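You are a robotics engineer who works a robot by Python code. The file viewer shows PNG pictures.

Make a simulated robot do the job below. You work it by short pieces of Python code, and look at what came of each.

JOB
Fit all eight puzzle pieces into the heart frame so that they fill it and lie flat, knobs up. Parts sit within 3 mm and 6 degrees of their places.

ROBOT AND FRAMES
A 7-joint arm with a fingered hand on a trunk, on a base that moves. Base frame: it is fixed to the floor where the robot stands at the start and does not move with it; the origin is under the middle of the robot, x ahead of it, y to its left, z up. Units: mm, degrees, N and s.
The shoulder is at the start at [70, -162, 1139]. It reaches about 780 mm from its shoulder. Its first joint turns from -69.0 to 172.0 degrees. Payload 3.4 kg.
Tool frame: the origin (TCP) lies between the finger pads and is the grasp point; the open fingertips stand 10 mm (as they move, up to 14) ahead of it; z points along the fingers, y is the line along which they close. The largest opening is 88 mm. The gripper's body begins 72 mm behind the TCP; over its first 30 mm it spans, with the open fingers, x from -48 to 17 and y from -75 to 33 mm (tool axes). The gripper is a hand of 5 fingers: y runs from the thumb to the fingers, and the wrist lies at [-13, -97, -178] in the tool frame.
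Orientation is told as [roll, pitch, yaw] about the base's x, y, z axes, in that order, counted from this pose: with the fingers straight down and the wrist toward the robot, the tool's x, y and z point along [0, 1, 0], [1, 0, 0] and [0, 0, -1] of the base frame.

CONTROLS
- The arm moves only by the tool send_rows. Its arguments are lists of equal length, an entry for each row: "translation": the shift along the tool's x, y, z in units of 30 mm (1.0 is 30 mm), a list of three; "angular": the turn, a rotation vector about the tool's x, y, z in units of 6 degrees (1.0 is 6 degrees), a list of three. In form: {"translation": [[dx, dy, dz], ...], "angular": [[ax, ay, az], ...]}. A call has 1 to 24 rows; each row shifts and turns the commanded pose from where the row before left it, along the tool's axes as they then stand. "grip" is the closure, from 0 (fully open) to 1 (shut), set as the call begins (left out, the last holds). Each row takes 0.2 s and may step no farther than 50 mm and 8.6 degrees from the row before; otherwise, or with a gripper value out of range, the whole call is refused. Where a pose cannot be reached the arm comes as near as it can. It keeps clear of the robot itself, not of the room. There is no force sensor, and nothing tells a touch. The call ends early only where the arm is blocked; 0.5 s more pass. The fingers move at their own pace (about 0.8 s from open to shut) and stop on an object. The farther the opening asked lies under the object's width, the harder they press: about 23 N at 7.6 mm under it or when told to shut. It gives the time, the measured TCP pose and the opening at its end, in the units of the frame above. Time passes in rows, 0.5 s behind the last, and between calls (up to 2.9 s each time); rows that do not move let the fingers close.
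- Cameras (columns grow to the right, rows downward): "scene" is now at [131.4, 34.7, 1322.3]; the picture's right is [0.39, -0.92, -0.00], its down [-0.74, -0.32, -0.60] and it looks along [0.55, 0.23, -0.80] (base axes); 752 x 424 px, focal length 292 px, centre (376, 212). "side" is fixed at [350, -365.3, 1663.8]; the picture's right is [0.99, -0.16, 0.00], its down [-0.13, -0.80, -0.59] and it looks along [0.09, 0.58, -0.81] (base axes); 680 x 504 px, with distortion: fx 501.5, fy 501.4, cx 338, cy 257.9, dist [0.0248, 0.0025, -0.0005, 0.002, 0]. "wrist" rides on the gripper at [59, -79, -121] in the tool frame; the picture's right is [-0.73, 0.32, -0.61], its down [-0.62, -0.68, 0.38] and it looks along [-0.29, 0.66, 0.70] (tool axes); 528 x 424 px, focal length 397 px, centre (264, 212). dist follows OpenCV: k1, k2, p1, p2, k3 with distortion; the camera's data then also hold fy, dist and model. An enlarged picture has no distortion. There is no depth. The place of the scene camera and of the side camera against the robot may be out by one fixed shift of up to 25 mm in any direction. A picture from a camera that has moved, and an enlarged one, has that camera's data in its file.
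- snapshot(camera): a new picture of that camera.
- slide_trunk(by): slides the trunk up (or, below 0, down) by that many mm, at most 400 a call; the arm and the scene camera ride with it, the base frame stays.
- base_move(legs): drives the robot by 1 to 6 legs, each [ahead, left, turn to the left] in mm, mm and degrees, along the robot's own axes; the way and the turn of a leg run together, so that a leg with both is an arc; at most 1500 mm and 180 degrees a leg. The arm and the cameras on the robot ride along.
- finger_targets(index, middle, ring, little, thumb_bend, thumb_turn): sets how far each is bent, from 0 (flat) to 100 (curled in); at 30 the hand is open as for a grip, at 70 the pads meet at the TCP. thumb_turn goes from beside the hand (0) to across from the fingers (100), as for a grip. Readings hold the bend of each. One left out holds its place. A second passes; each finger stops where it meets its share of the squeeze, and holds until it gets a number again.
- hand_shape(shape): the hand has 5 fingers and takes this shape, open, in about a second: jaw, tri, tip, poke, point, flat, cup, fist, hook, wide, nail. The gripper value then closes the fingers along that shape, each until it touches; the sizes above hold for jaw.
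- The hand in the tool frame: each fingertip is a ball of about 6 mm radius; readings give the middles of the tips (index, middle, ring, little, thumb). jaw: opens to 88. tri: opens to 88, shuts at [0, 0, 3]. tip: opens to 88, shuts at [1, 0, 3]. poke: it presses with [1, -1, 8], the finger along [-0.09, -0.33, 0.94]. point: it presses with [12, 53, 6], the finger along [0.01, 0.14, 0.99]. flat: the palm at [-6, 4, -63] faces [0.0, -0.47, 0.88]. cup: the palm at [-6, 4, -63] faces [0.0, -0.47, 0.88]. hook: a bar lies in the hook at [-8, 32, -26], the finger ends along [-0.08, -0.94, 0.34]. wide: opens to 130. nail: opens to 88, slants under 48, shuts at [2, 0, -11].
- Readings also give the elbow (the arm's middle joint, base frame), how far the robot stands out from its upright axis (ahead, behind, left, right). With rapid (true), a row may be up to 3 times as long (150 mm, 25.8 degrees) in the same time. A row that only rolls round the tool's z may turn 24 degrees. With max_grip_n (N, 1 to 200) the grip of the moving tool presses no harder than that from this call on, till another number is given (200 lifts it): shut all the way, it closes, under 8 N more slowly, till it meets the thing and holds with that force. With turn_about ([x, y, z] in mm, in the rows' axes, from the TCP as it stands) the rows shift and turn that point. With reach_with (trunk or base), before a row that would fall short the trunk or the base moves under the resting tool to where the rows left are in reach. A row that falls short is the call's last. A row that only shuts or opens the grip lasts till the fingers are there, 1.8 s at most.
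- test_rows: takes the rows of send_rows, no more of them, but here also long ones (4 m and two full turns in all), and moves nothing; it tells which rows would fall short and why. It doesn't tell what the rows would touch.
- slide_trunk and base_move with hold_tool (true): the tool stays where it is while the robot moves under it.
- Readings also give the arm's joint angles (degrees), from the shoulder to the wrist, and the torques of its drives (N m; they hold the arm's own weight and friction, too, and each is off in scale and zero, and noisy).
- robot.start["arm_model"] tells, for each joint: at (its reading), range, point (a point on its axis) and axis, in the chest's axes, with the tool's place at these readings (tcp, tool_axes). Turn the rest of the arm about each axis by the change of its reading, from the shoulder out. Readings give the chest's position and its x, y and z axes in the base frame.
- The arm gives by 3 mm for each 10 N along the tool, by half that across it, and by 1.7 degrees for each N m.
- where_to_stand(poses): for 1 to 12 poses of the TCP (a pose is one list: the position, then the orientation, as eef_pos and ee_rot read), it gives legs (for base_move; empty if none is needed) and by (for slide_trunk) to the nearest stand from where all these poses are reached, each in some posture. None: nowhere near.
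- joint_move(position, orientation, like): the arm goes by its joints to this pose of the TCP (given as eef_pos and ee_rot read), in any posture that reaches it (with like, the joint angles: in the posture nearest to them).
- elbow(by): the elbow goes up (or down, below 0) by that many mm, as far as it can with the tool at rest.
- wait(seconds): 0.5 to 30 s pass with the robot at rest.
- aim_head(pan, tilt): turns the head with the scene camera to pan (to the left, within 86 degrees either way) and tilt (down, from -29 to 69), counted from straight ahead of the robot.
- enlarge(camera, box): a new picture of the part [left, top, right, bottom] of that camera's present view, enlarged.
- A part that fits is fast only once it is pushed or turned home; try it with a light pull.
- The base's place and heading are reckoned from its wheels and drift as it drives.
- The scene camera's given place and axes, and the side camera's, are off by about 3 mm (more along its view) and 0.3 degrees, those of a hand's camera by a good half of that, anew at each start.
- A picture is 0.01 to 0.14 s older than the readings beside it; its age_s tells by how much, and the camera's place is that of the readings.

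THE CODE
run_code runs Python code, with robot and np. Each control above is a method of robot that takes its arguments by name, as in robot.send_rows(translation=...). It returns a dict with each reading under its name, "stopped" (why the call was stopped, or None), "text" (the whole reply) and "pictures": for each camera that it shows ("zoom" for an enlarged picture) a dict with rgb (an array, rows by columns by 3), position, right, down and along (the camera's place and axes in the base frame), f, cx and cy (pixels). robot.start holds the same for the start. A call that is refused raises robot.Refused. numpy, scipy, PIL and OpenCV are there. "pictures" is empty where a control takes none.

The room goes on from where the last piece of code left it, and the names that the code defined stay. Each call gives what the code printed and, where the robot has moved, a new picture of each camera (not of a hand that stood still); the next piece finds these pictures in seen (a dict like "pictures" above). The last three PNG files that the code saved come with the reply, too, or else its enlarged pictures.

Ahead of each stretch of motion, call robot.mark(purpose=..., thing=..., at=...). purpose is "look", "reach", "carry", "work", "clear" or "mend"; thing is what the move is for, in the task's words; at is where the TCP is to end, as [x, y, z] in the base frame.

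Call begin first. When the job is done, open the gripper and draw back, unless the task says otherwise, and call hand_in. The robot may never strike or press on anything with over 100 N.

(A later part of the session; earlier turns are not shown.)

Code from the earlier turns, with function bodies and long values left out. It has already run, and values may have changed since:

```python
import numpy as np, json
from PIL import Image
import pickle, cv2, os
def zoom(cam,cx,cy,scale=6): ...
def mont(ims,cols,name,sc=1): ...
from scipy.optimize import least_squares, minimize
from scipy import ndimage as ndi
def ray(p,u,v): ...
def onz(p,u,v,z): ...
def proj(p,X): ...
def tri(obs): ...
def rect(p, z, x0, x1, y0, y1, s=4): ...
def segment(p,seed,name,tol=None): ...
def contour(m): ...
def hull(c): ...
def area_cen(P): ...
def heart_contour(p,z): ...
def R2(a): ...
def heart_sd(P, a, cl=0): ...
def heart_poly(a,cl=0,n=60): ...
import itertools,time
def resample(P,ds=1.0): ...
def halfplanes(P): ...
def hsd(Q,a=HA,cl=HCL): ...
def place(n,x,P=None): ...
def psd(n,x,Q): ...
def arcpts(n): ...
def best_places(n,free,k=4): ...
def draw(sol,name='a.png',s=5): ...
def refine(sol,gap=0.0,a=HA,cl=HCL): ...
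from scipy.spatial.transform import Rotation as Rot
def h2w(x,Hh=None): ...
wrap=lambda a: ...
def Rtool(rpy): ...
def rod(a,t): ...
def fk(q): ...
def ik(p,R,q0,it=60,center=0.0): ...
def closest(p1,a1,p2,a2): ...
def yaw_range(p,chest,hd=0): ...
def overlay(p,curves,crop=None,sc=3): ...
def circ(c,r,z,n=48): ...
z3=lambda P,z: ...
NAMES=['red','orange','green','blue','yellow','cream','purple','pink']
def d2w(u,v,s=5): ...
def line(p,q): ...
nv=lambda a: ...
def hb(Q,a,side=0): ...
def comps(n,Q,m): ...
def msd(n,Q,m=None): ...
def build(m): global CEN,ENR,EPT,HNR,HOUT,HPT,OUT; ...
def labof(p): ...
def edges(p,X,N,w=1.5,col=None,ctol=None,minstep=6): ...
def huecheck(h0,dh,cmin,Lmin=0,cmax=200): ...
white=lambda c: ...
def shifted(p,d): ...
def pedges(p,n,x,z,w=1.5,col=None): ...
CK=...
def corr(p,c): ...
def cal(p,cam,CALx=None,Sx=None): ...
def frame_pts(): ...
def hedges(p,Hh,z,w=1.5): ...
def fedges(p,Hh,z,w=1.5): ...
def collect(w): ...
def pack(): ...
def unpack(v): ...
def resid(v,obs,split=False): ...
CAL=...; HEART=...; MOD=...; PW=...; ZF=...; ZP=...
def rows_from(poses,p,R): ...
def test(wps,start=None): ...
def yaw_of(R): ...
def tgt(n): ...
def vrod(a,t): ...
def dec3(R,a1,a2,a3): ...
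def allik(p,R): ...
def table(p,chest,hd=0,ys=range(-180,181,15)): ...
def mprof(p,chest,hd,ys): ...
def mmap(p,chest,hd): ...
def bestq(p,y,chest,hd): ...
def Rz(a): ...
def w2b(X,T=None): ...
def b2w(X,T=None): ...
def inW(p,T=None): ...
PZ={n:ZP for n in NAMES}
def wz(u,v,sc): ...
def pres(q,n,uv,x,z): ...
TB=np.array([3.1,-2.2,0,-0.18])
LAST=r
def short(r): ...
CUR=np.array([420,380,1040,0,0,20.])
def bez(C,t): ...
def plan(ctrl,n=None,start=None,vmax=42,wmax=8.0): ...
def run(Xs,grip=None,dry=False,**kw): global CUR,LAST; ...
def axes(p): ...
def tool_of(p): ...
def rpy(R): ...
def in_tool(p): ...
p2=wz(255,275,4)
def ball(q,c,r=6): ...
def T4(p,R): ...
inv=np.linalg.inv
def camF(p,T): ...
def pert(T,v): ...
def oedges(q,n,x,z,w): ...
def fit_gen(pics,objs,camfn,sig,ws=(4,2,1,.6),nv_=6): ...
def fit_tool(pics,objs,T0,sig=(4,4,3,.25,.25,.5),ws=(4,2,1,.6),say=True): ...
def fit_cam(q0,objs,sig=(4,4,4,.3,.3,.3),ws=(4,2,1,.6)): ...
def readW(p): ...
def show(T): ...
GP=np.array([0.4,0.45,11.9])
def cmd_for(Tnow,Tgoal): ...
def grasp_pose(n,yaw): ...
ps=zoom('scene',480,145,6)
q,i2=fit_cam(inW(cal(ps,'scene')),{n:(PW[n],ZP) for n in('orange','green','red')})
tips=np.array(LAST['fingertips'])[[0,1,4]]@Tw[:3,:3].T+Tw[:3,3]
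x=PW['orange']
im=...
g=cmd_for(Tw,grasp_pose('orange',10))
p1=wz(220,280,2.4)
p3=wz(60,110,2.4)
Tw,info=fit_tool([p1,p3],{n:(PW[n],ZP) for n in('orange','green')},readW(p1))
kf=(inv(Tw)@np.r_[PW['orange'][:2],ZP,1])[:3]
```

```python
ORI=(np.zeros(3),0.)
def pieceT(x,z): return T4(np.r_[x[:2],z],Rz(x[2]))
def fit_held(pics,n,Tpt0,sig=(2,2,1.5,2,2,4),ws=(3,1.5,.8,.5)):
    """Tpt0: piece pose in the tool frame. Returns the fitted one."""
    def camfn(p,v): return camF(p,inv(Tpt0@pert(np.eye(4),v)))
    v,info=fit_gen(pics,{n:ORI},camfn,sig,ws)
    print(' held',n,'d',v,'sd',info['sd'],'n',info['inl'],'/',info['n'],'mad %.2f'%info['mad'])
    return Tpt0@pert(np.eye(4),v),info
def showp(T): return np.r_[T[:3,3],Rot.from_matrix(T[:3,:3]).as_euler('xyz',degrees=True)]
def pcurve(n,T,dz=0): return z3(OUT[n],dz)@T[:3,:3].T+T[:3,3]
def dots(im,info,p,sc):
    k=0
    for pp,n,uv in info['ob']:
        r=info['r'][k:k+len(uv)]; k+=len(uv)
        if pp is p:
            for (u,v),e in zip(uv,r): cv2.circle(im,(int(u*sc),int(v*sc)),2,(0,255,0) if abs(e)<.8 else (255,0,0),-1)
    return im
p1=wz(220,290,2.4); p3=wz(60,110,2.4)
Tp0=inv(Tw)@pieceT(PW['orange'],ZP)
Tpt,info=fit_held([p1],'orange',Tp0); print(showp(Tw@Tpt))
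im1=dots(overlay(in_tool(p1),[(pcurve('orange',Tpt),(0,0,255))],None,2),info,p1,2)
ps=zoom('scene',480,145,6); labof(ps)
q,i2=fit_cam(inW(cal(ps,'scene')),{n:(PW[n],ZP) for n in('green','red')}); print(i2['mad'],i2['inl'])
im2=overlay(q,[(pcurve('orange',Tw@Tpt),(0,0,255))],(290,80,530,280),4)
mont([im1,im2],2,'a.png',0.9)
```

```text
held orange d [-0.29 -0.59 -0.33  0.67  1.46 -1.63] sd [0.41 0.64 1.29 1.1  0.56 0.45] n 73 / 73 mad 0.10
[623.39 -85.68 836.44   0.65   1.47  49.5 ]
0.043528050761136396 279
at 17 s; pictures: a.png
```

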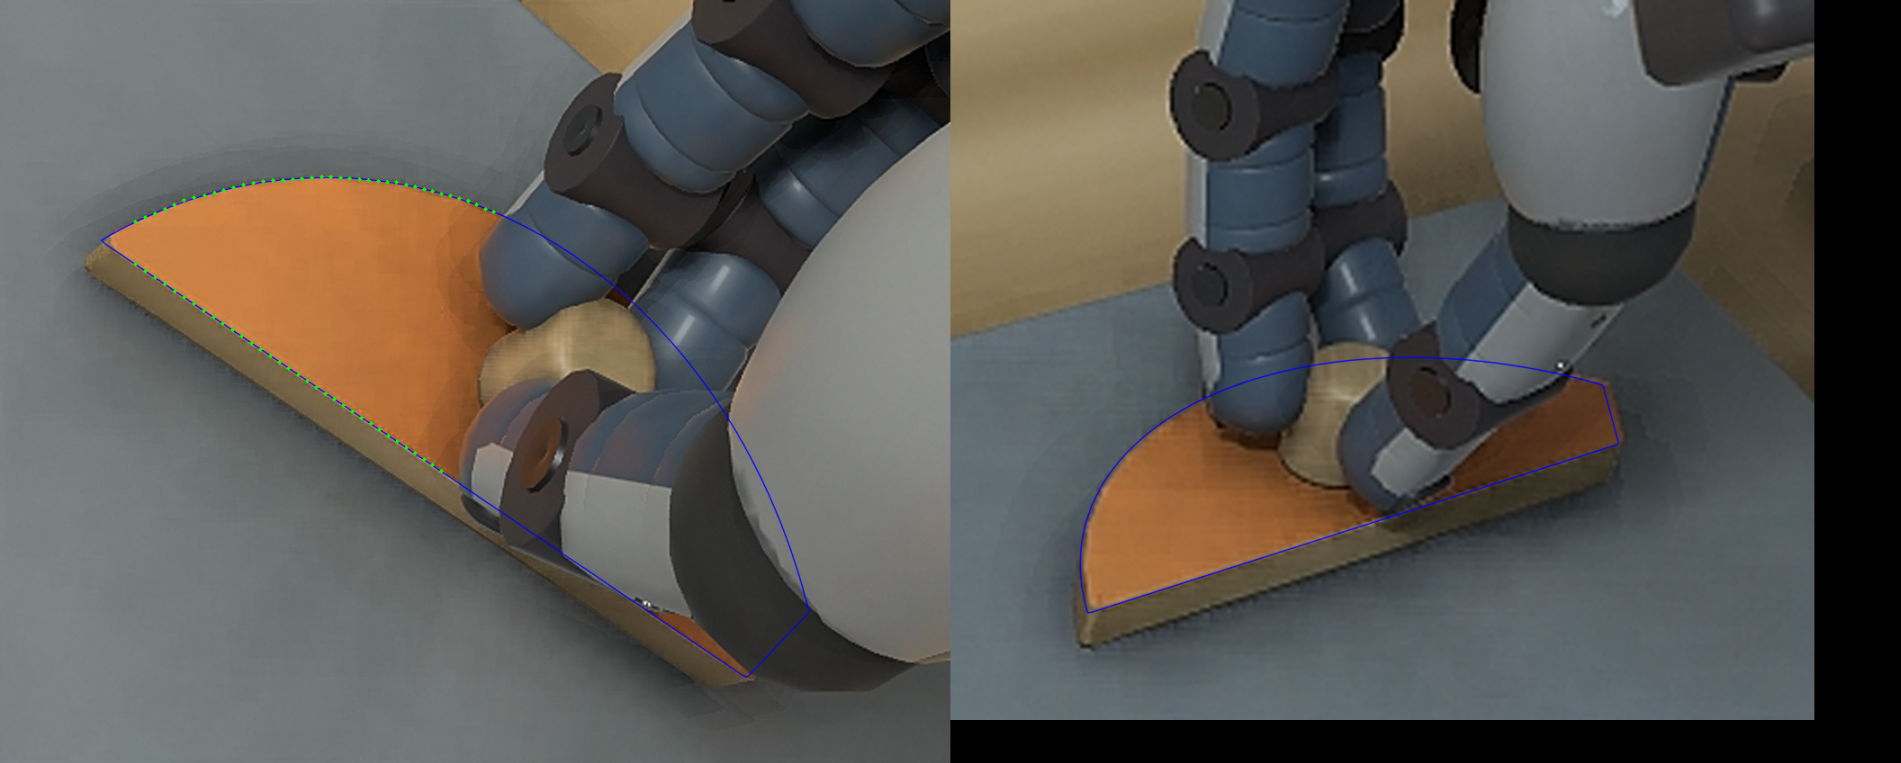

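```python
def wall_sd(Q):
    d=hb(Q,MOD['a'])-MOD['cl']; q=np.stack([Q[:,0],np.abs(Q[:,1])],1)@R2(45)
    return d
SUB={n:OUT[n][::3] for n in NAMES}
def gaps(L,n,others=None):
    """L: name -> pose (x,y,yaw) in heart axes. Gap arrays of piece n to the wall and the others."""
    P=SUB[n]@R2(L[n][2]).T+L[n][:2]; out={'wall':-wall_sd(P)}
    for m in (others if others is not None else L):
        if m!=n: out[m]=msd(m,(P-L[m][:2])@R2(L[m][2])+CEN[m])
    return out
NOM={n:np.r_[CEN[n],0] for n in NAMES}
def layout(fixed={},gw=0.45,gp=0.7,gl=1.3,last='pink'):
    free=[n for n in NAMES if n not in fixed]
    def mk(v): return {**fixed,**{n:NOM[n]+x for n,x in zip(free,v.reshape(-1,3))}}
    def f(v):
        L=mk(v); r=[v*0.05]
        for n in NAMES:
            for m,d in gaps(L,n).items():
                if n in fixed and (m in fixed or m=='wall'): continue
                g=gl if last in(n,m) else (gw if m=='wall' else gp)
                r.append(np.maximum(g-d,0)*(0.5 if last in(n,m) else 1))
        return np.concatenate(r)
    return mk(least_squares(f,np.zeros(3*len(free)),max_nfev=30).x)
def gapstr(L,n): return ' '.join('%s %.2f'%(m,d.min()) for m,d in gaps(L,n).items() if d.min()<4)
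LAY=layout()
for n in NAMES: print(n,LAY[n]-NOM[n],gapstr(LAY,n))
def goalT(n,off=(0,0),dz=0,L=None):
    x=(L or LAY)[n].copy(); x[:2]+=off; return pieceT(h2w(x),ZF+dz)
Tg=goalT('orange',(-2,1.8),10)
Tpt_flat=inv(Tw)@pieceT([623.3,-85.6,49.5],ZP)
g=cmd_for(Tw,Tg@inv(Tpt_flat)); print(g)
Xs=plan([CUR+[0,0,60,0,0,0],g+[0,0,50,0,0,0],g],vmax=34); print(len(Xs),Xs[:3],run(Xs,dry=True))
robot.mark(purpose='carry',thing='orange puzzle piece',at=(g[:3]-[0,0,10]).tolist())
r=run(Xs); print(r['fingertips'])
```

```text
red [0.24 0.25 0.23] wall 0.44 blue 0.67 yellow 0.68
orange [ 0.38 -0.1   0.29] wall 0.43 green 0.70 cream 0.89
green [ 0.18 -0.45  0.29] wall 0.86 orange 0.70 blue 0.71 cream 0.69 pink 1.20
blue [ 0.53 -0.04  0.85] wall 0.43 red 0.67 green 0.72 yellow 0.77 pink 1.16
yellow [ 0.27  0.4  -0.06] wall 0.40 red 0.68 blue 0.77 pink 1.29
cream [ 0.3  -0.57  0.26] wall 0.40 orange 0.89 green 0.69 purple 1.43 pink 1.22
purple [-0.43 -0.05 -0.05] wall 0.45 cream 1.44 pink 1.30
pink [ 0.12 -0.11 -0.05] wall 0.96 green 1.21 blue 1.18 yellow 1.29 cream 1.21 purple 1.30
[514.43 152.6  863.91  -0.1    0.18 -30.45]
12 [[619.96 -86.87 859.96  -0.1    0.18   9.51]
 [614.79 -75.13 873.38  -0.1    0.18   7.55]
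 [604.48 -51.74 885.06  -0.1    0.18   3.65]] every row is in reach
cmd [514.43 152.6  863.91  -0.1    0.18 -30.45] got [513.4, 153.4, 862.0] [-0.3, 0.4, -30.3] w 3.0 t 19.4 stop None
[[7.7, 6.7, 4.2], [-7.7, 7.0, 2.9], [-20.8, -4.9, -53.7], [-31.3, -5.1, -58.8], [0.0, -8.0, 1.9]]
at 19 s; pictures: scene, wrist, side
```

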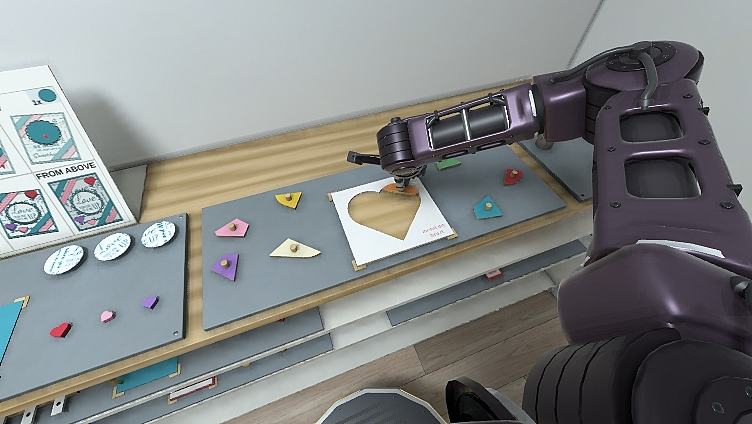

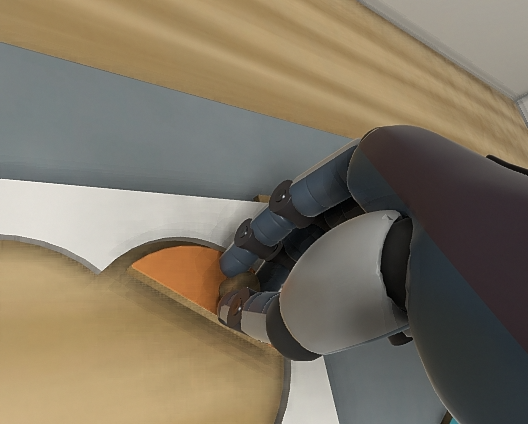

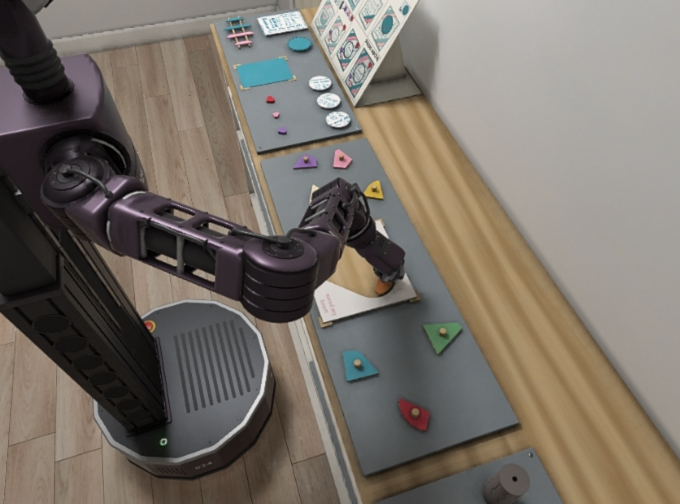

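```python
white=lambda c:c[0]>48 and np.hypot(c[1],c[2])<12
PLACED={}
def statics():
    o={'heart':(HEART,ZF),'frame':(HEART,ZF)}
    for n,x in PLACED.items(): o[n]=(x,ZF)
    return o
def getcams(Tw0=None,extra={},ws=(5,2.5,1,.6)):
    """pictures of all three cameras, each located against the frame"""
    st={**statics(),**extra}
    pa=wz(225,290,2.2); pb=wz(160,296,1.65); pc=wz(200,150,1.65); pd=wz(370,340,2.2)
    Tw,iw=fit_tool([pa,pb,pc,pd],st,readW(pa) if Tw0 is None else Tw0,sig=(4,4,3,.3,.3,.5),ws=ws)
    cams=[('wrist',camF(p,Tw)) for p in(pa,pb)]
    for cam,sc in(('scene',5.5),('side',5)):
        p0=robot.snapshot(camera=cam)['pictures'][cam]
        q0=inW(cal(p0,cam)) if cam=='scene' else cal(p0,cam)
        u,v=proj(q0,[HEART[0]+10,HEART[1],ZF]); p=zoom(cam,u,v,sc); labof(p)
        q0=inW(cal(p,cam)) if cam=='scene' else cal(p,cam)
        if cam=='side':
            q,i=fit_cam(q0,st,sig=(.3,.3,.3,.01,.01,.01),ws=(1,.6)) if True else None
        else: q,i=fit_cam(q0,st,ws=ws)
        if i: print(' ',cam,i['inl'],'/',i['n'],'mad %.2f'%i['mad'],'moved',q['position']-q0['position'])
        cams.append((cam,q))
    return Tw,cams
def camIn(q,T):
    Ti=inv(T); p=dict(q); p['position']=Ti[:3,:3]@q['position']+Ti[:3,3]
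    for k in('right','down','along'): p[k]=Ti[:3,:3]@q[k]
    return p
def fit_piece(cams,n,T0,sig=(3,3,2,3,3,4),ws=(4,2,1,.6),say=True):
    pics=[q for _,q in cams]
    v,info=fit_gen(pics,{n:ORI},lambda p,v:camIn(p,pert(T0,v)),sig,ws)
    if v is None: print('not seen',n); return T0,None
    T=pert(T0,v)
    if say: print(' piece',n,'d',v,'sd',info['sd'],'n',[len(u) for _,_,u in info['ob']],info['inl'],'/',info['n'],'mad %.2f'%info['mad'])
    return T,info
def w2h(T):
    e=showp(T); return np.r_[(e[:2]-HEART[:2])@R2(HEART[2]),wrap(e[5]-HEART[2])]
def report(n,T,L=None):
    x=w2h(T); c=pcurve(n,T,-5)[:,2]-(ZF-5)
    Lh={m:w2h(pieceT(y,0)) for m,y in PLACED.items()}; Lh[n]=x
    print(' %s off target'%n,x-(L or LAY)[n],'tilt',np.degrees(T[:2,2]),'bottom above floor %.2f..%.2f'%(c.min(),c.max()),'gaps',gapstr(Lh,n))
def viz(cams,items,info=None,name='a.png'):
    ims=[]
    hc=z3(HOUT@R2(HEART[2]).T+HEART[:2],ZF)
    for cam,q in cams:
        if cam=='wrist' and ims: continue
        cur=[(hc,(255,0,0))]+[(pcurve(n,T),(0,0,255)) for n,T in items]
        if cam=='wrist': ims.append(overlay(q,cur,None,2))
        else:
            u,v=proj(q,items[0][1][:3,3]).astype(int); Hh,Ww=q['rgb'].shape[:2]
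            l=int(np.clip(u-130,0,Ww-260)); t=int(np.clip(v-106,0,Hh-212)); ims.append(overlay(q,cur,(l,t,l+260,t+212),2))
    Mx=np.zeros((848,1056+520,3),np.uint8); Mx[:ims[0].shape[0],:ims[0].shape[1]]=ims[0][:848,:1056]
    for k,i in enumerate(ims[1:]): Mx[k*424:k*424+424,1056:]=i
    Image.fromarray(Mx).save(name)
t0=time.time()
Tw,cams=getcams(); print(show(Tw),CUR)
Tp,info=fit_piece(cams,'orange',Tw@Tpt_flat); report('orange',Tp); print(showp(inv(Tw)@Tp),showp(Tpt_flat))
viz(cams,[('orange',Tp)]); print(time.time()-t0)
```

```text
fit ['heart', 'frame'] d [ 2.45  0.55 -2.72 -0.01 -0.19 -0.07] sd [0.1  0.09 0.09 0.14 0.11 0.08] n 320 / 320 mad 0.09
  scene 501 / 518 mad 0.09 moved [-0.3  -0.1   0.05]
  side 193 / 197 mad 0.04 moved [-0.04 -0.1   0.06]
[512.65 155.88 860.06  -0.26   0.11 -30.07] [514.43 152.6  863.91  -0.1    0.18 -30.45]
 piece orange d [-0.09  0.95  0.38  1.99  2.87  4.99] sd [0.03 0.06 0.07 0.22 0.2  0.1 ] n [72, 71, 87, 39] 269 / 269 mad 0.10
 orange off target [-4.78  3.68  5.19] tilt [ 3.02 -1.62] bottom above floor 7.90..9.78 gaps wall 2.16
[   0.82    0.05   11.41 -177.57   -2.27   45.53] [  0.05   0.61  11.79 179.92   0.12  50.59]
13.060227394104004
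at 19 s; pictures: a.png
```

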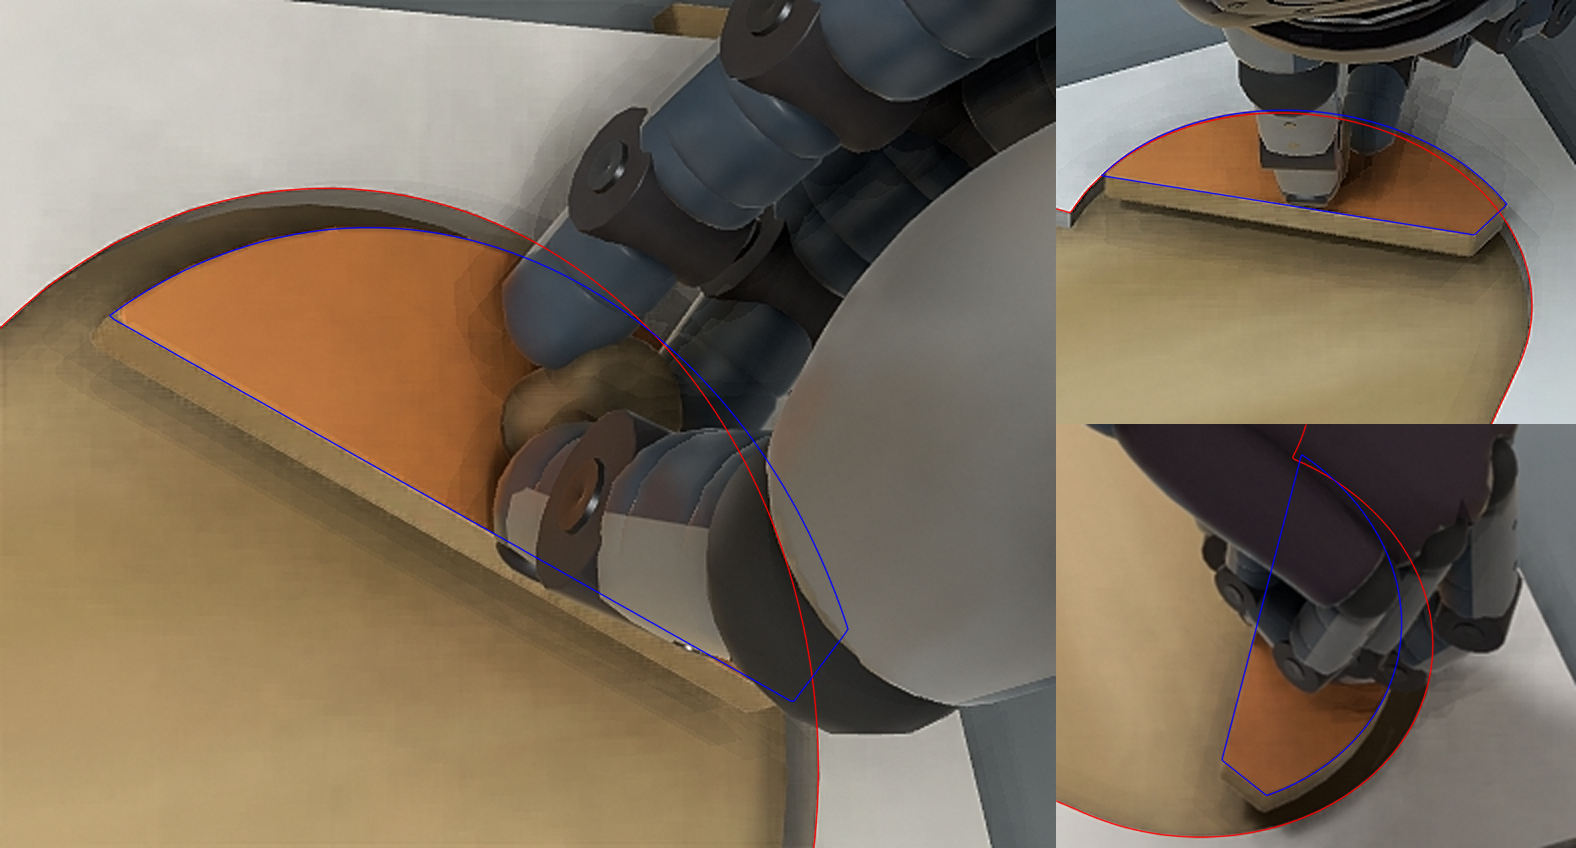

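```python
Tpt=inv(Tw)@Tp
g=cmd_for(Tw,goalT('orange',(-0.8,0.7),0.9)@inv(Tpt)); print(g-CUR)
d=g-CUR
Xs=[CUR+d*np.array([a,a,b,a,a,a]) for a,b in[(.3,.05),(.75,.15),(1,.3),(1,.6),(1,.85),(1,1)]]
r=run(Xs); print(r['fingertips'])
```

```text
[ 3.77 -1.92 -8.    0.13 -3.43 -5.14]
cmd [518.2  150.68 855.91   0.03  -3.25 -35.59] got [518.4, 151.9, 855.9] [0.2, -3.2, -35.5] w 1.6 t 20.8 stop None
[[7.7, 6.7, 4.2], [-7.7, 7.0, 2.9], [-20.7, -4.1, -55.8], [-31.3, -5.1, -58.8], [1.0, -8.8, 3.1]]
at 21 s; pictures: scene, wrist, side
```

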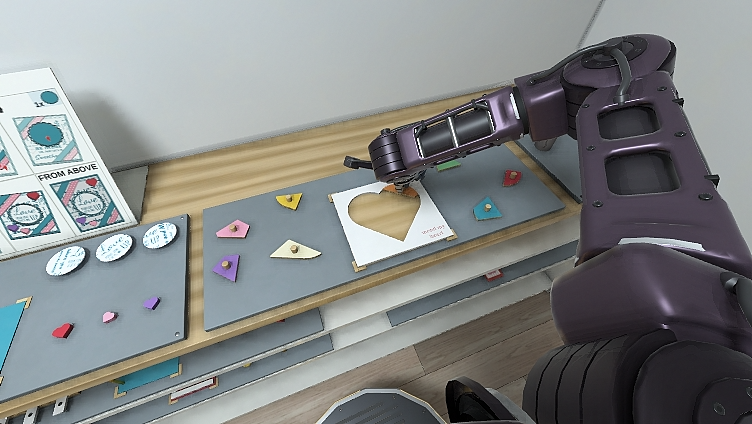

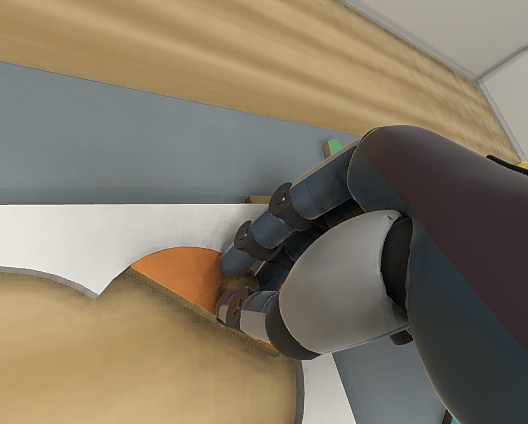

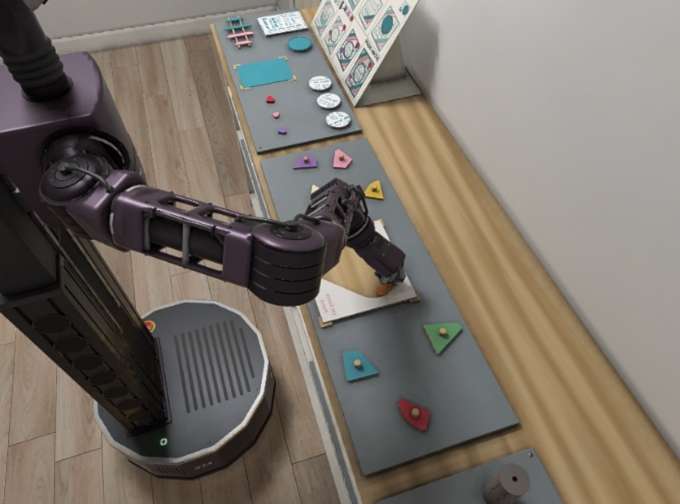

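```python
Tw,cams=getcams(); print(show(Tw),CUR)
Tp,info=fit_piece(cams,'orange',Tw@Tpt,ws=(2,1,.6)); report('orange',Tp); print(showp(inv(Tw)@Tp),showp(Tpt))
viz(cams,[('orange',Tp)])
```

```text
fit ['heart', 'frame'] d [ 0.56  3.9  -0.04  0.18 -1.08 -0.05] sd [0.12 0.15 0.17 0.21 0.15 0.12] n 264 / 319 mad 0.16
  scene 473 / 493 mad 0.09 moved [-0.51 -0.07 -0.01]
  side 192 / 192 mad 0.04 moved [ 0.02 -0.02 -0.07]
[515.13 156.23 856.79   0.81  -4.12 -35.52] [518.2  150.68 855.91   0.03  -3.25 -35.59]
 piece orange d [ 0.37 -0.77 -2.04 -1.44 -0.48 -1.03] sd [0.2  0.12 0.43 0.73 0.35 0.39] n [70, 70, 60] 167 / 200 mad 0.14
 orange off target [-1.23  2.33 -1.24] tilt [-1.69  1.15] bottom above floor 3.08..4.19 gaps wall 0.06
[   0.38    0.65   13.5  -179.12   -2.04   46.54] [   0.82    0.05   11.41 -177.57   -2.27   45.53]
at 21 s; pictures: a.png
```

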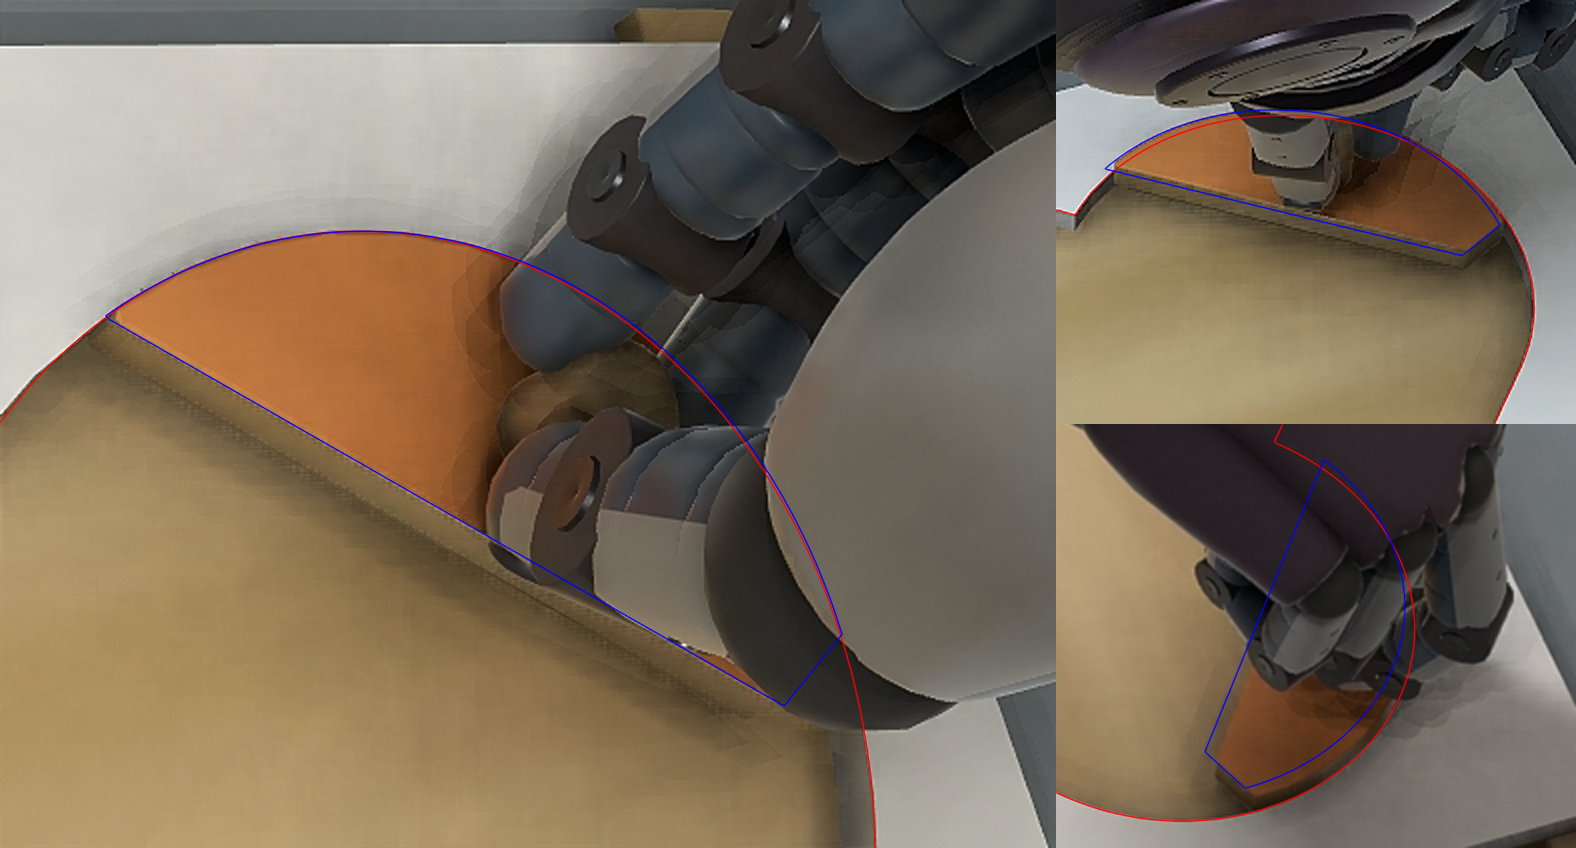

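```python
def edges(p,X,N,w=1.5,col=None,ctol=None,minstep=6.5):
    lab=labof(p); Hh,Ww=lab.shape[:2]
    uv=proj(p,X); T=np.cross(N,[0,0,1.]); t2=proj(p,X+0.5*T)-uv; t2/=np.linalg.norm(t2,axis=1)[:,None]
    n2=np.stack([t2[:,1],-t2[:,0]],1); sc=((proj(p,X+N*.5)-uv)*n2).sum(1)*2; n2*=np.sign(sc)[:,None]; sc=abs(sc)
    good=((X-np.array(p['position']))@np.array(p['along'])>20)&(uv.min(1)>3)&(uv[:,0]<Ww-3)&(uv[:,1]<Hh-3)
    if p.get('mask') is not None:
        ii=np.clip(uv,0,[Ww-1,Hh-1]).astype(int); good&=~p['mask'][ii[:,1],ii[:,0]]
    out=np.full((len(X),2),np.nan); cols=np.full((len(X),3),np.nan)
    for i in np.where(good)[0]:
        W=max(w*sc[i],2.5)
        ts=np.arange(-W-4,W+3,0.25); pts=uv[i]+ts[:,None]*n2[i]
        if pts.min()<2 or pts[:,0].max()>Ww-2 or pts[:,1].max()>Hh-2: continue
        q=(pts[None]+np.array([-1.5,0,1.5])[:,None,None]*t2[i]-.5).astype(np.float32)
        pr=cv2.remap(lab,q[...,0],q[...,1],cv2.INTER_LINEAR,borderMode=cv2.BORDER_REPLICATE).mean(0)
        cin=pr[:8].mean(0); cols[i]=cin
        if col is not None and not col(cin): continue
        g=np.linalg.norm(pr[8:]-pr[:-8],axis=1); tg=ts[4:-4]
        ks=np.where((g>=minstep)&(g>=ndi.maximum_filter1d(g,9))&(g>=0.5*ndi.maximum_filter1d(g,25)))[0]; ks=ks[(ks>=4)&(ks<len(g)-2)]
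        if not len(ks): continue
        k=ks[0]; lo=k;hi=k
        if col is not None and not col(pr[max(0,k-6)]): continue
        while lo>0 and g[lo-1]>0.7*g[k] and g[lo-1]<=g[lo]:lo-=1
        while hi<len(g)-1 and g[hi+1]>0.7*g[k] and g[hi+1]<=g[hi]:hi+=1
        ww=g[lo:hi+1]-0.7*g[k]; out[i]=uv[i]+(ww@tg[lo:hi+1]/ww.sum())*n2[i]
    ok=~np.isnan(out[:,0]); return out,ok,sc,cols
CK.update({'orange':huecheck(60,13,24),'yellow':huecheck(91,14,33),'red':huecheck(25,18,20),'purple':huecheck(-50,25,15),'green':huecheck(147,22,13),'blue':huecheck(-140,28,10),'pink':huecheck(-3,24,12,35),'cream':huecheck(96,22,8,55,23)})
def colmask(p,n,grow):
    lab=labof(p); h0,dh,cm={'orange':(60,11,30),'yellow':(91,10,42),'red':(25,15,22),'purple':(-50,25,15),'green':(147,20,14),'blue':(-140,25,12),'pink':(-3,22,14),'cream':(0,0,999)}[n]
    m=(np.hypot(lab[...,1],lab[...,2])>cm)&(abs(wrap(np.degrees(np.arctan2(lab[...,2],lab[...,1]))-h0))<dh)
    return ndi.binary_opening(m,iterations=1)
def heldmask(q,n,T,grow=2.5):
    P=OUT[n]*(1+grow/np.linalg.norm(OUT[n],axis=1))[:,None]
    X=np.vstack([z3(P,0.5),z3(P,-5)])@T[:3,:3].T+T[:3,3]
    m=np.zeros(q['rgb'].shape[:2],np.uint8); cv2.fillConvexPoly(m,cv2.convexHull(proj(q,X).astype(np.float32)).astype(np.int32),1); return m>0
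def getcams(Tw0=None,held=None,extra={},ws=(4,2,1,.6),st=None):
    st={**statics(),**extra} if st is None else st
    pics=[wz(225,290,2.2),wz(160,296,1.65),wz(200,150,1.65),wz(370,340,2.2)]
    Tr=readW(pics[0]); T0=Tr if Tw0 is None else T4(Tw0[:3,3],Tr[:3,:3])
    if held:
        for p in pics: p['mask']=heldmask(camF(p,T0),held[0],T0@held[1])
    Tw,iw=fit_tool(pics,st,T0,sig=(4,4,3,.25,.25,.5),ws=ws)
    cams=[('wrist',camF(p,Tw)) for p in pics[:2]]
    for cam,sc in(('scene',5.5),('side',5)):
        p0=robot.snapshot(camera=cam)['pictures'][cam]
        q0=inW(cal(p0,cam)) if cam=='scene' else cal(p0,cam)
        u,v=proj(q0,[HEART[0]+10,HEART[1],ZF]); p=zoom(cam,u,v,sc); labof(p)
        q0=inW(cal(p,cam)) if cam=='scene' else cal(p,cam)
        if held: q0['mask']=heldmask(q0,held[0],Tw@held[1])
        if cam=='side': q=q0
        else:
            q,i=fit_cam(q0,st,ws=ws[1:]); print(' ',cam,i['inl'],'/',i['n'],'mad %.2f'%i['mad'],'moved',q['position']-q0['position'])
        cams.append((cam,q))
    for _,q in cams: q['mask']=None
    return Tw,cams
Tw,cams=getcams(held=('orange',Tpt)); print(show(Tw),CUR)
Tp,info=fit_piece(cams,'orange',Tw@Tpt); report('orange',Tp); print(showp(inv(Tw)@Tp),showp(Tpt))
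viz(cams,[('orange',Tp)]); print(LAST['text'])
```

```text
fit ['heart', 'frame'] d [ 3.02  1.45 -2.85  0.12 -0.08  0.01] sd [0.11 0.1  0.11 0.13 0.13 0.08] n 225 / 225 mad 0.08
  scene 466 / 467 mad 0.08 moved [-0.58 -0.06 -0.08]
[517.59 153.78 853.97   0.18  -3.35 -35.42] [518.2  150.68 855.91   0.03  -3.25 -35.59]
 piece orange d [-0.36  0.16 -0.34 -0.33  0.34 -0.75] sd [0.03 0.06 0.06 0.2  0.18 0.1 ] n [74, 74, 94, 50] 291 / 292 mad 0.09
 orange off target [ 0.05  0.59 -0.94] tilt [0.13 0.08] bottom above floor 2.40..2.57 gaps wall -0.12
[   0.75   -0.35   11.73 -177.87   -2.68   46.27] [   0.82    0.05   11.41 -177.57   -2.27   45.53]
time: 20.8
eef_pos: [518.4, 151.9, 855.9]
ee_rot: [0.2, -3.2, -35.5]
width: 1.6
shape: tri
bend: [67.0, 69.0, 100.0, 100.0, 69.0, 100.0]
fingertips: [[7.7, 6.7, 4.2], [-7.7, 7.0, 2.9], [-20.7, -4.1, -55.8], [-31.3, -5.1, -58.8], [1.0, -8.8, 3.1]]
joint angles: [98.3, 47.4, -125.5, 111.5, 45.9, -79.3, 123.3]
joint torques: [10.59, -1.57, 4.74, -0.43, -0.65, -0.16, 0.04]
elbow: [332.3, -1.1, 1156.6]
joints allow a turn about the tool's z of: [70.0, -70.0]
trunk travel left (down, up): [-625.0, 315.0]
robot x, y, heading: [-22.8, 312.5, 10.3]
stands out: [539.0, 261.0, 261.0, 450.0]
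chest position: [-22.7, 309.5, 1142.1]
chest axes: [[0.9846, 0.1751, -0.0008], [-0.1751, 0.9846, 0.0018], [0.0011, -0.0016, 1.0]]
head pan, tilt: [-21.9, 52.0]
at 21 s; pictures: a.png
```

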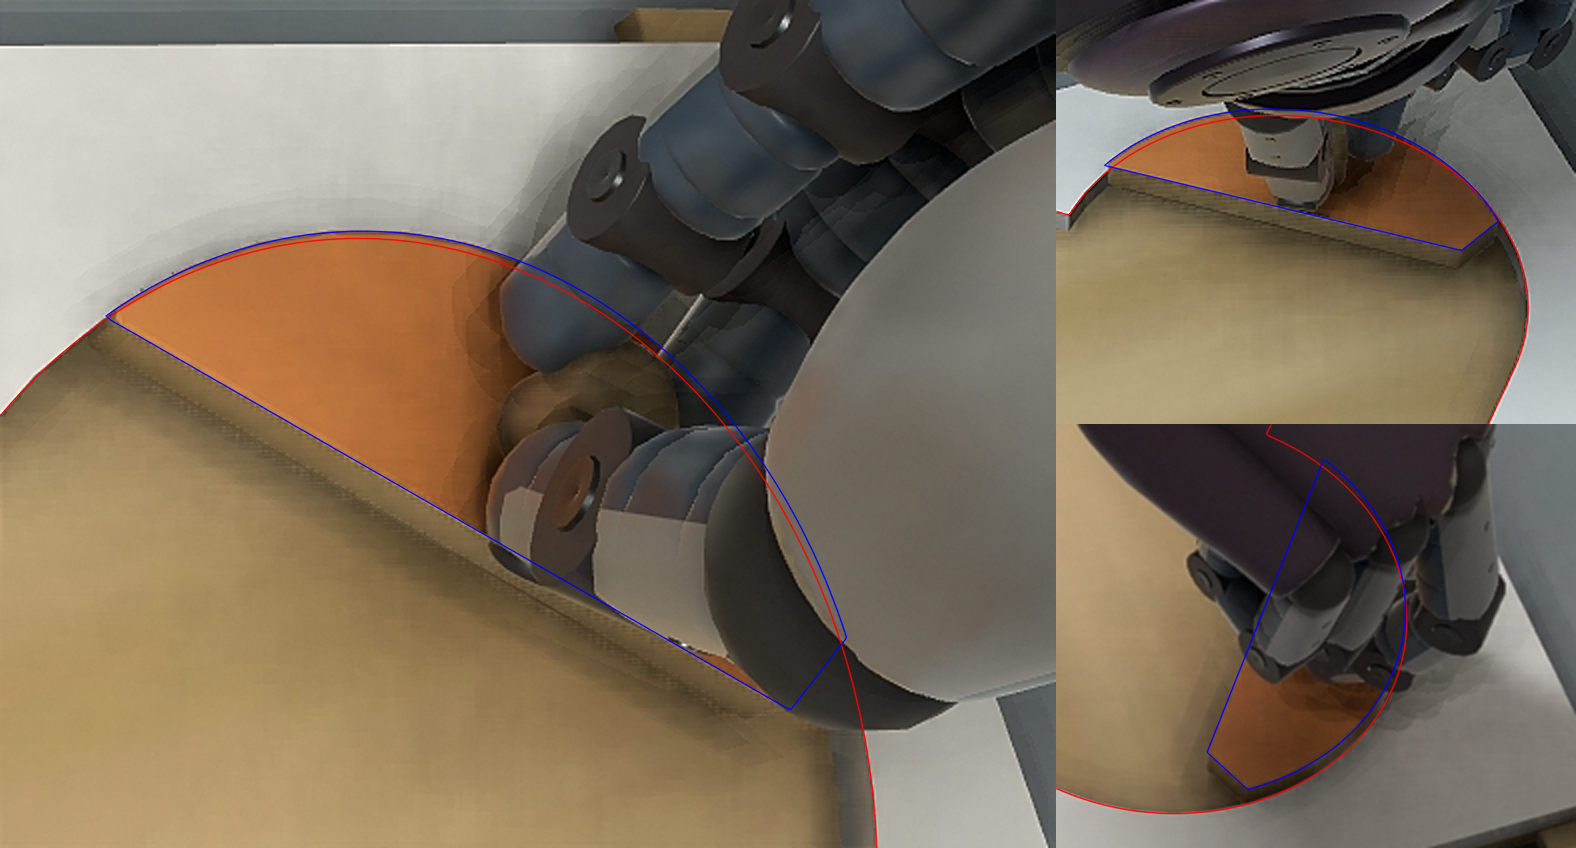

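```python
Tpt=inv(Tw)@Tp
def level_goal(n,Tp,off=(0,0),dz=0,keep_tilt=True):
    Tg=goalT(n,off,dz)
    if keep_tilt: Tg[:3,:3]=Rz(wrap(showp(Tg)[5]-showp(Tp)[5]))@Tp[:3,:3]
    return Tg
Twg=level_goal('orange',Tp,(0,0),-0.1)@inv(Tpt)
g=cmd_for(Tw,Twg); d=g-CUR; print(d)
r=run([CUR+d*np.array([a,a,b,a,a,a]) for a,b in[(.7,.3),(1,.7),(1,1)]]); print(r['fingertips'])
```

```text
[ 0.05 -0.61 -2.58 -0.    0.    0.94]
cmd [518.24 150.07 853.33   0.03  -3.25 -34.65] got [519.4, 148.7, 854.2] [0.3, -3.2, -34.9] w 1.6 t 22.3 stop None
[[7.7, 6.7, 4.2], [-7.7, 7.0, 2.9], [-20.7, -4.1, -55.8], [-30.9, -3.5, -60.0], [1.0, -8.8, 3.1]]
at 22 s; pictures: scene, wrist, side
```

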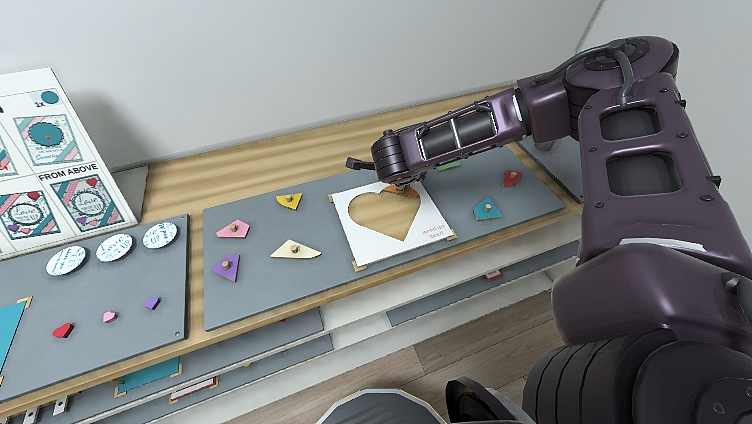

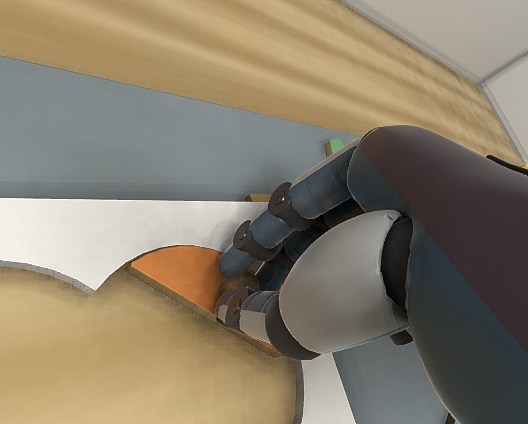

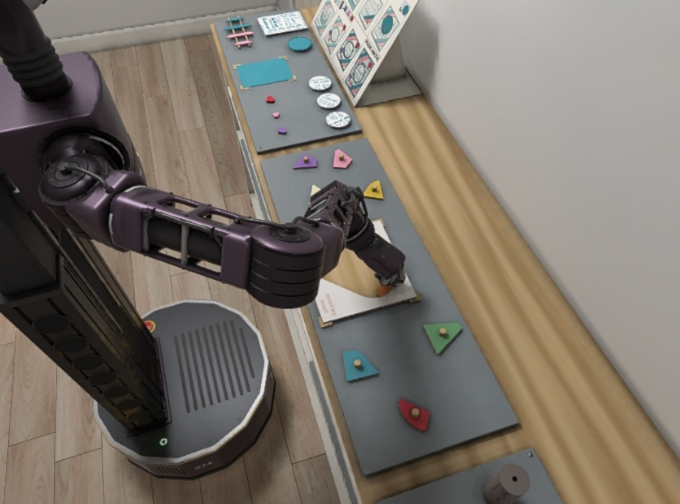

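```python
Tw,cams=getcams(Twg,held=('orange',Tpt),ws=(2,1,.6)); print(show(Tw),show(Twg))
Tp,info=fit_piece(cams,'orange',Tw@Tpt,ws=(1.5,.8,.5)); report('orange',Tp); print(showp(inv(Tw)@Tp),showp(Tpt))
viz(cams,[('orange',Tp)])
```

```text
fit ['heart', 'frame'] d [-0.29 -1.2   0.66  0.08 -0.12 -0.01] sd [0.11 0.09 0.1  0.13 0.14 0.08] n 224 / 224 mad 0.09
  scene 465 / 466 mad 0.09 moved [-0.51  0.   -0.07]
[517.35 151.98 852.06   0.3   -3.34 -34.69] [517.64 153.18 851.4    0.18  -3.35 -34.48]
 piece orange d [ 0.1   0.2   0.29  0.25 -0.21 -0.24] sd [0.04 0.06 0.08 0.23 0.18 0.12] n [76, 73, 100, 43] 278 / 292 mad 0.15
 orange off target [-0.33 -0.94 -0.45] tilt [-0.14 -0.28] bottom above floor 0.65..1.09 gaps wall -0.18
[   0.97   -0.37   11.43 -177.66   -2.45   46.52] [   0.75   -0.35   11.73 -177.87   -2.68   46.27]
at 22 s; pictures: a.png
```

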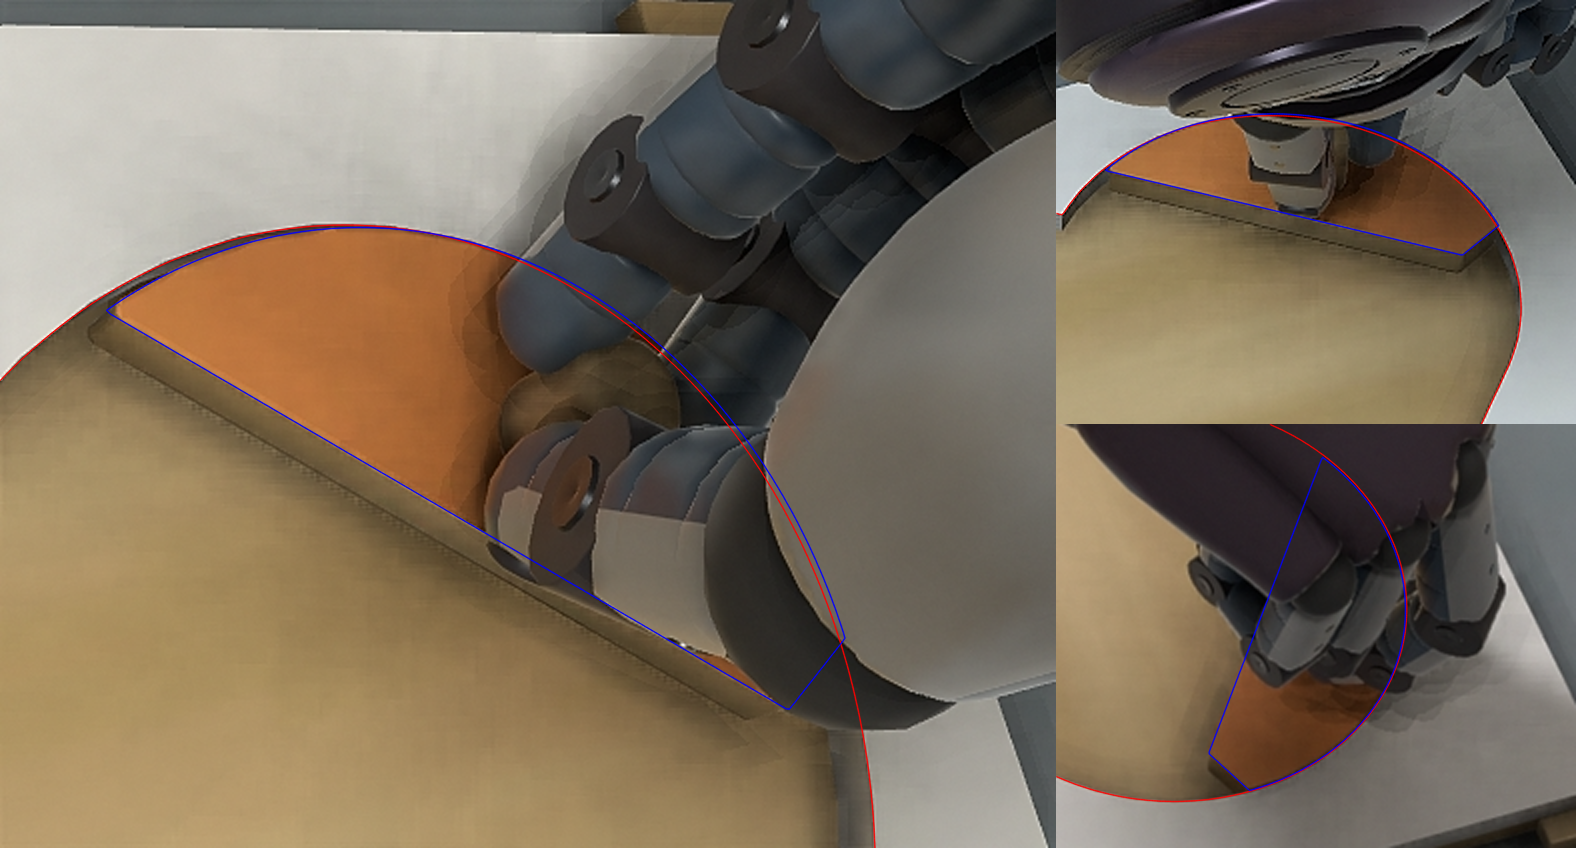

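```python
print(LAST['joint angles'],LAST['chest position'],LAST['elbow'])
Tpt=inv(Tw)@Tp
Twg=level_goal('orange',Tp,(0,0),-0.1)@inv(Tpt)
g=cmd_for(Tw,Twg); d=g-CUR; print(d)
r=run([CUR+d*np.array([a,a,b,a,a,a]) for a,b in[(.7,.4),(1,1)]]); print(r['joint angles'],r['chest position'],r['elbow'])
```

```text
[98.1, 48.0, -125.7, 111.6, 45.1, -78.5, 122.8] [-23.1, 309.7, 1142.2] [331.9, -10.5, 1157.8]
[ 0.19  0.97 -0.96  0.    0.    0.45]
cmd [518.43 151.04 852.38   0.03  -3.25 -34.2 ] got [519.5, 148.9, 854.1] [0.2, -3.3, -34.3] w 1.6 t 22.8 stop None
[98.1, 48.0, -125.7, 111.7, 44.8, -78.3, 122.4] [-23.2, 309.6, 1142.1] [331.9, -10.5, 1157.8]
at 23 s; pictures: scene, wrist, side
```

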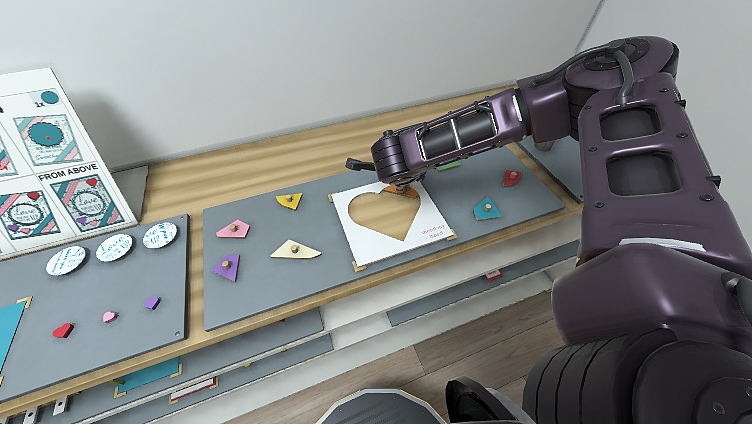

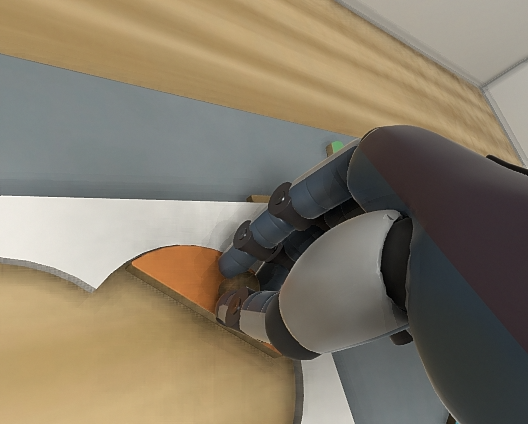

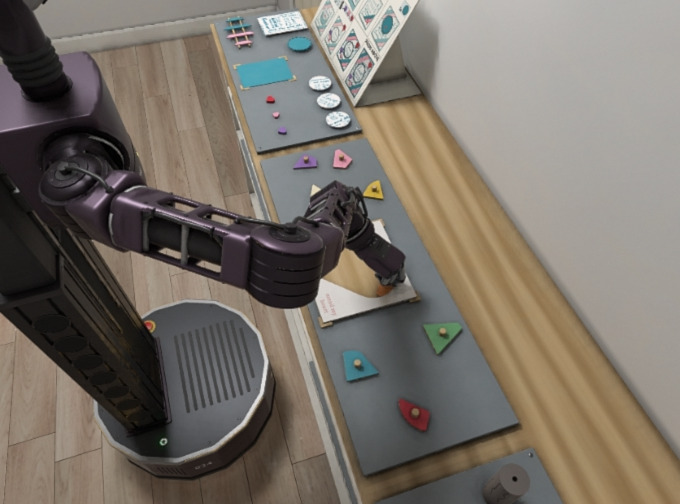

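```python
Tw,cams=getcams(Twg,held=('orange',Tpt),ws=(2,1,.6)); print(show(Tw),show(Twg))
Tp,info=fit_piece(cams,'orange',Tw@Tpt,ws=(1.5,.8,.5)); report('orange',Tp); print(showp(inv(Tw)@Tp),showp(Tpt))
viz(cams,[('orange',Tp)])
```

```text
fit ['heart', 'frame'] d [-0.1  -0.85  0.84 -0.01 -0.06 -0.06] sd [0.11 0.09 0.1  0.14 0.14 0.09] n 226 / 226 mad 0.09
  scene 463 / 465 mad 0.08 moved [-0.55  0.03 -0.09]
[517.43 152.11 851.95   0.14  -3.45 -34.07] [517.53 152.95 851.1    0.3   -3.34 -34.24]
 piece orange d [-0.04  0.    0.13  0.19  0.02 -0.58] sd [0.04 0.06 0.08 0.24 0.18 0.12] n [77, 73, 95, 42] 275 / 287 mad 0.14
 orange off target [-0.28 -0.84 -0.42] tilt [-0.12 -0.28] bottom above floor 0.67..1.10 gaps wall -0.10
[   0.95   -0.4    11.3  -177.5    -2.47   47.1 ] [   0.97   -0.37   11.43 -177.66   -2.45   46.52]
at 23 s; pictures: a.png
```

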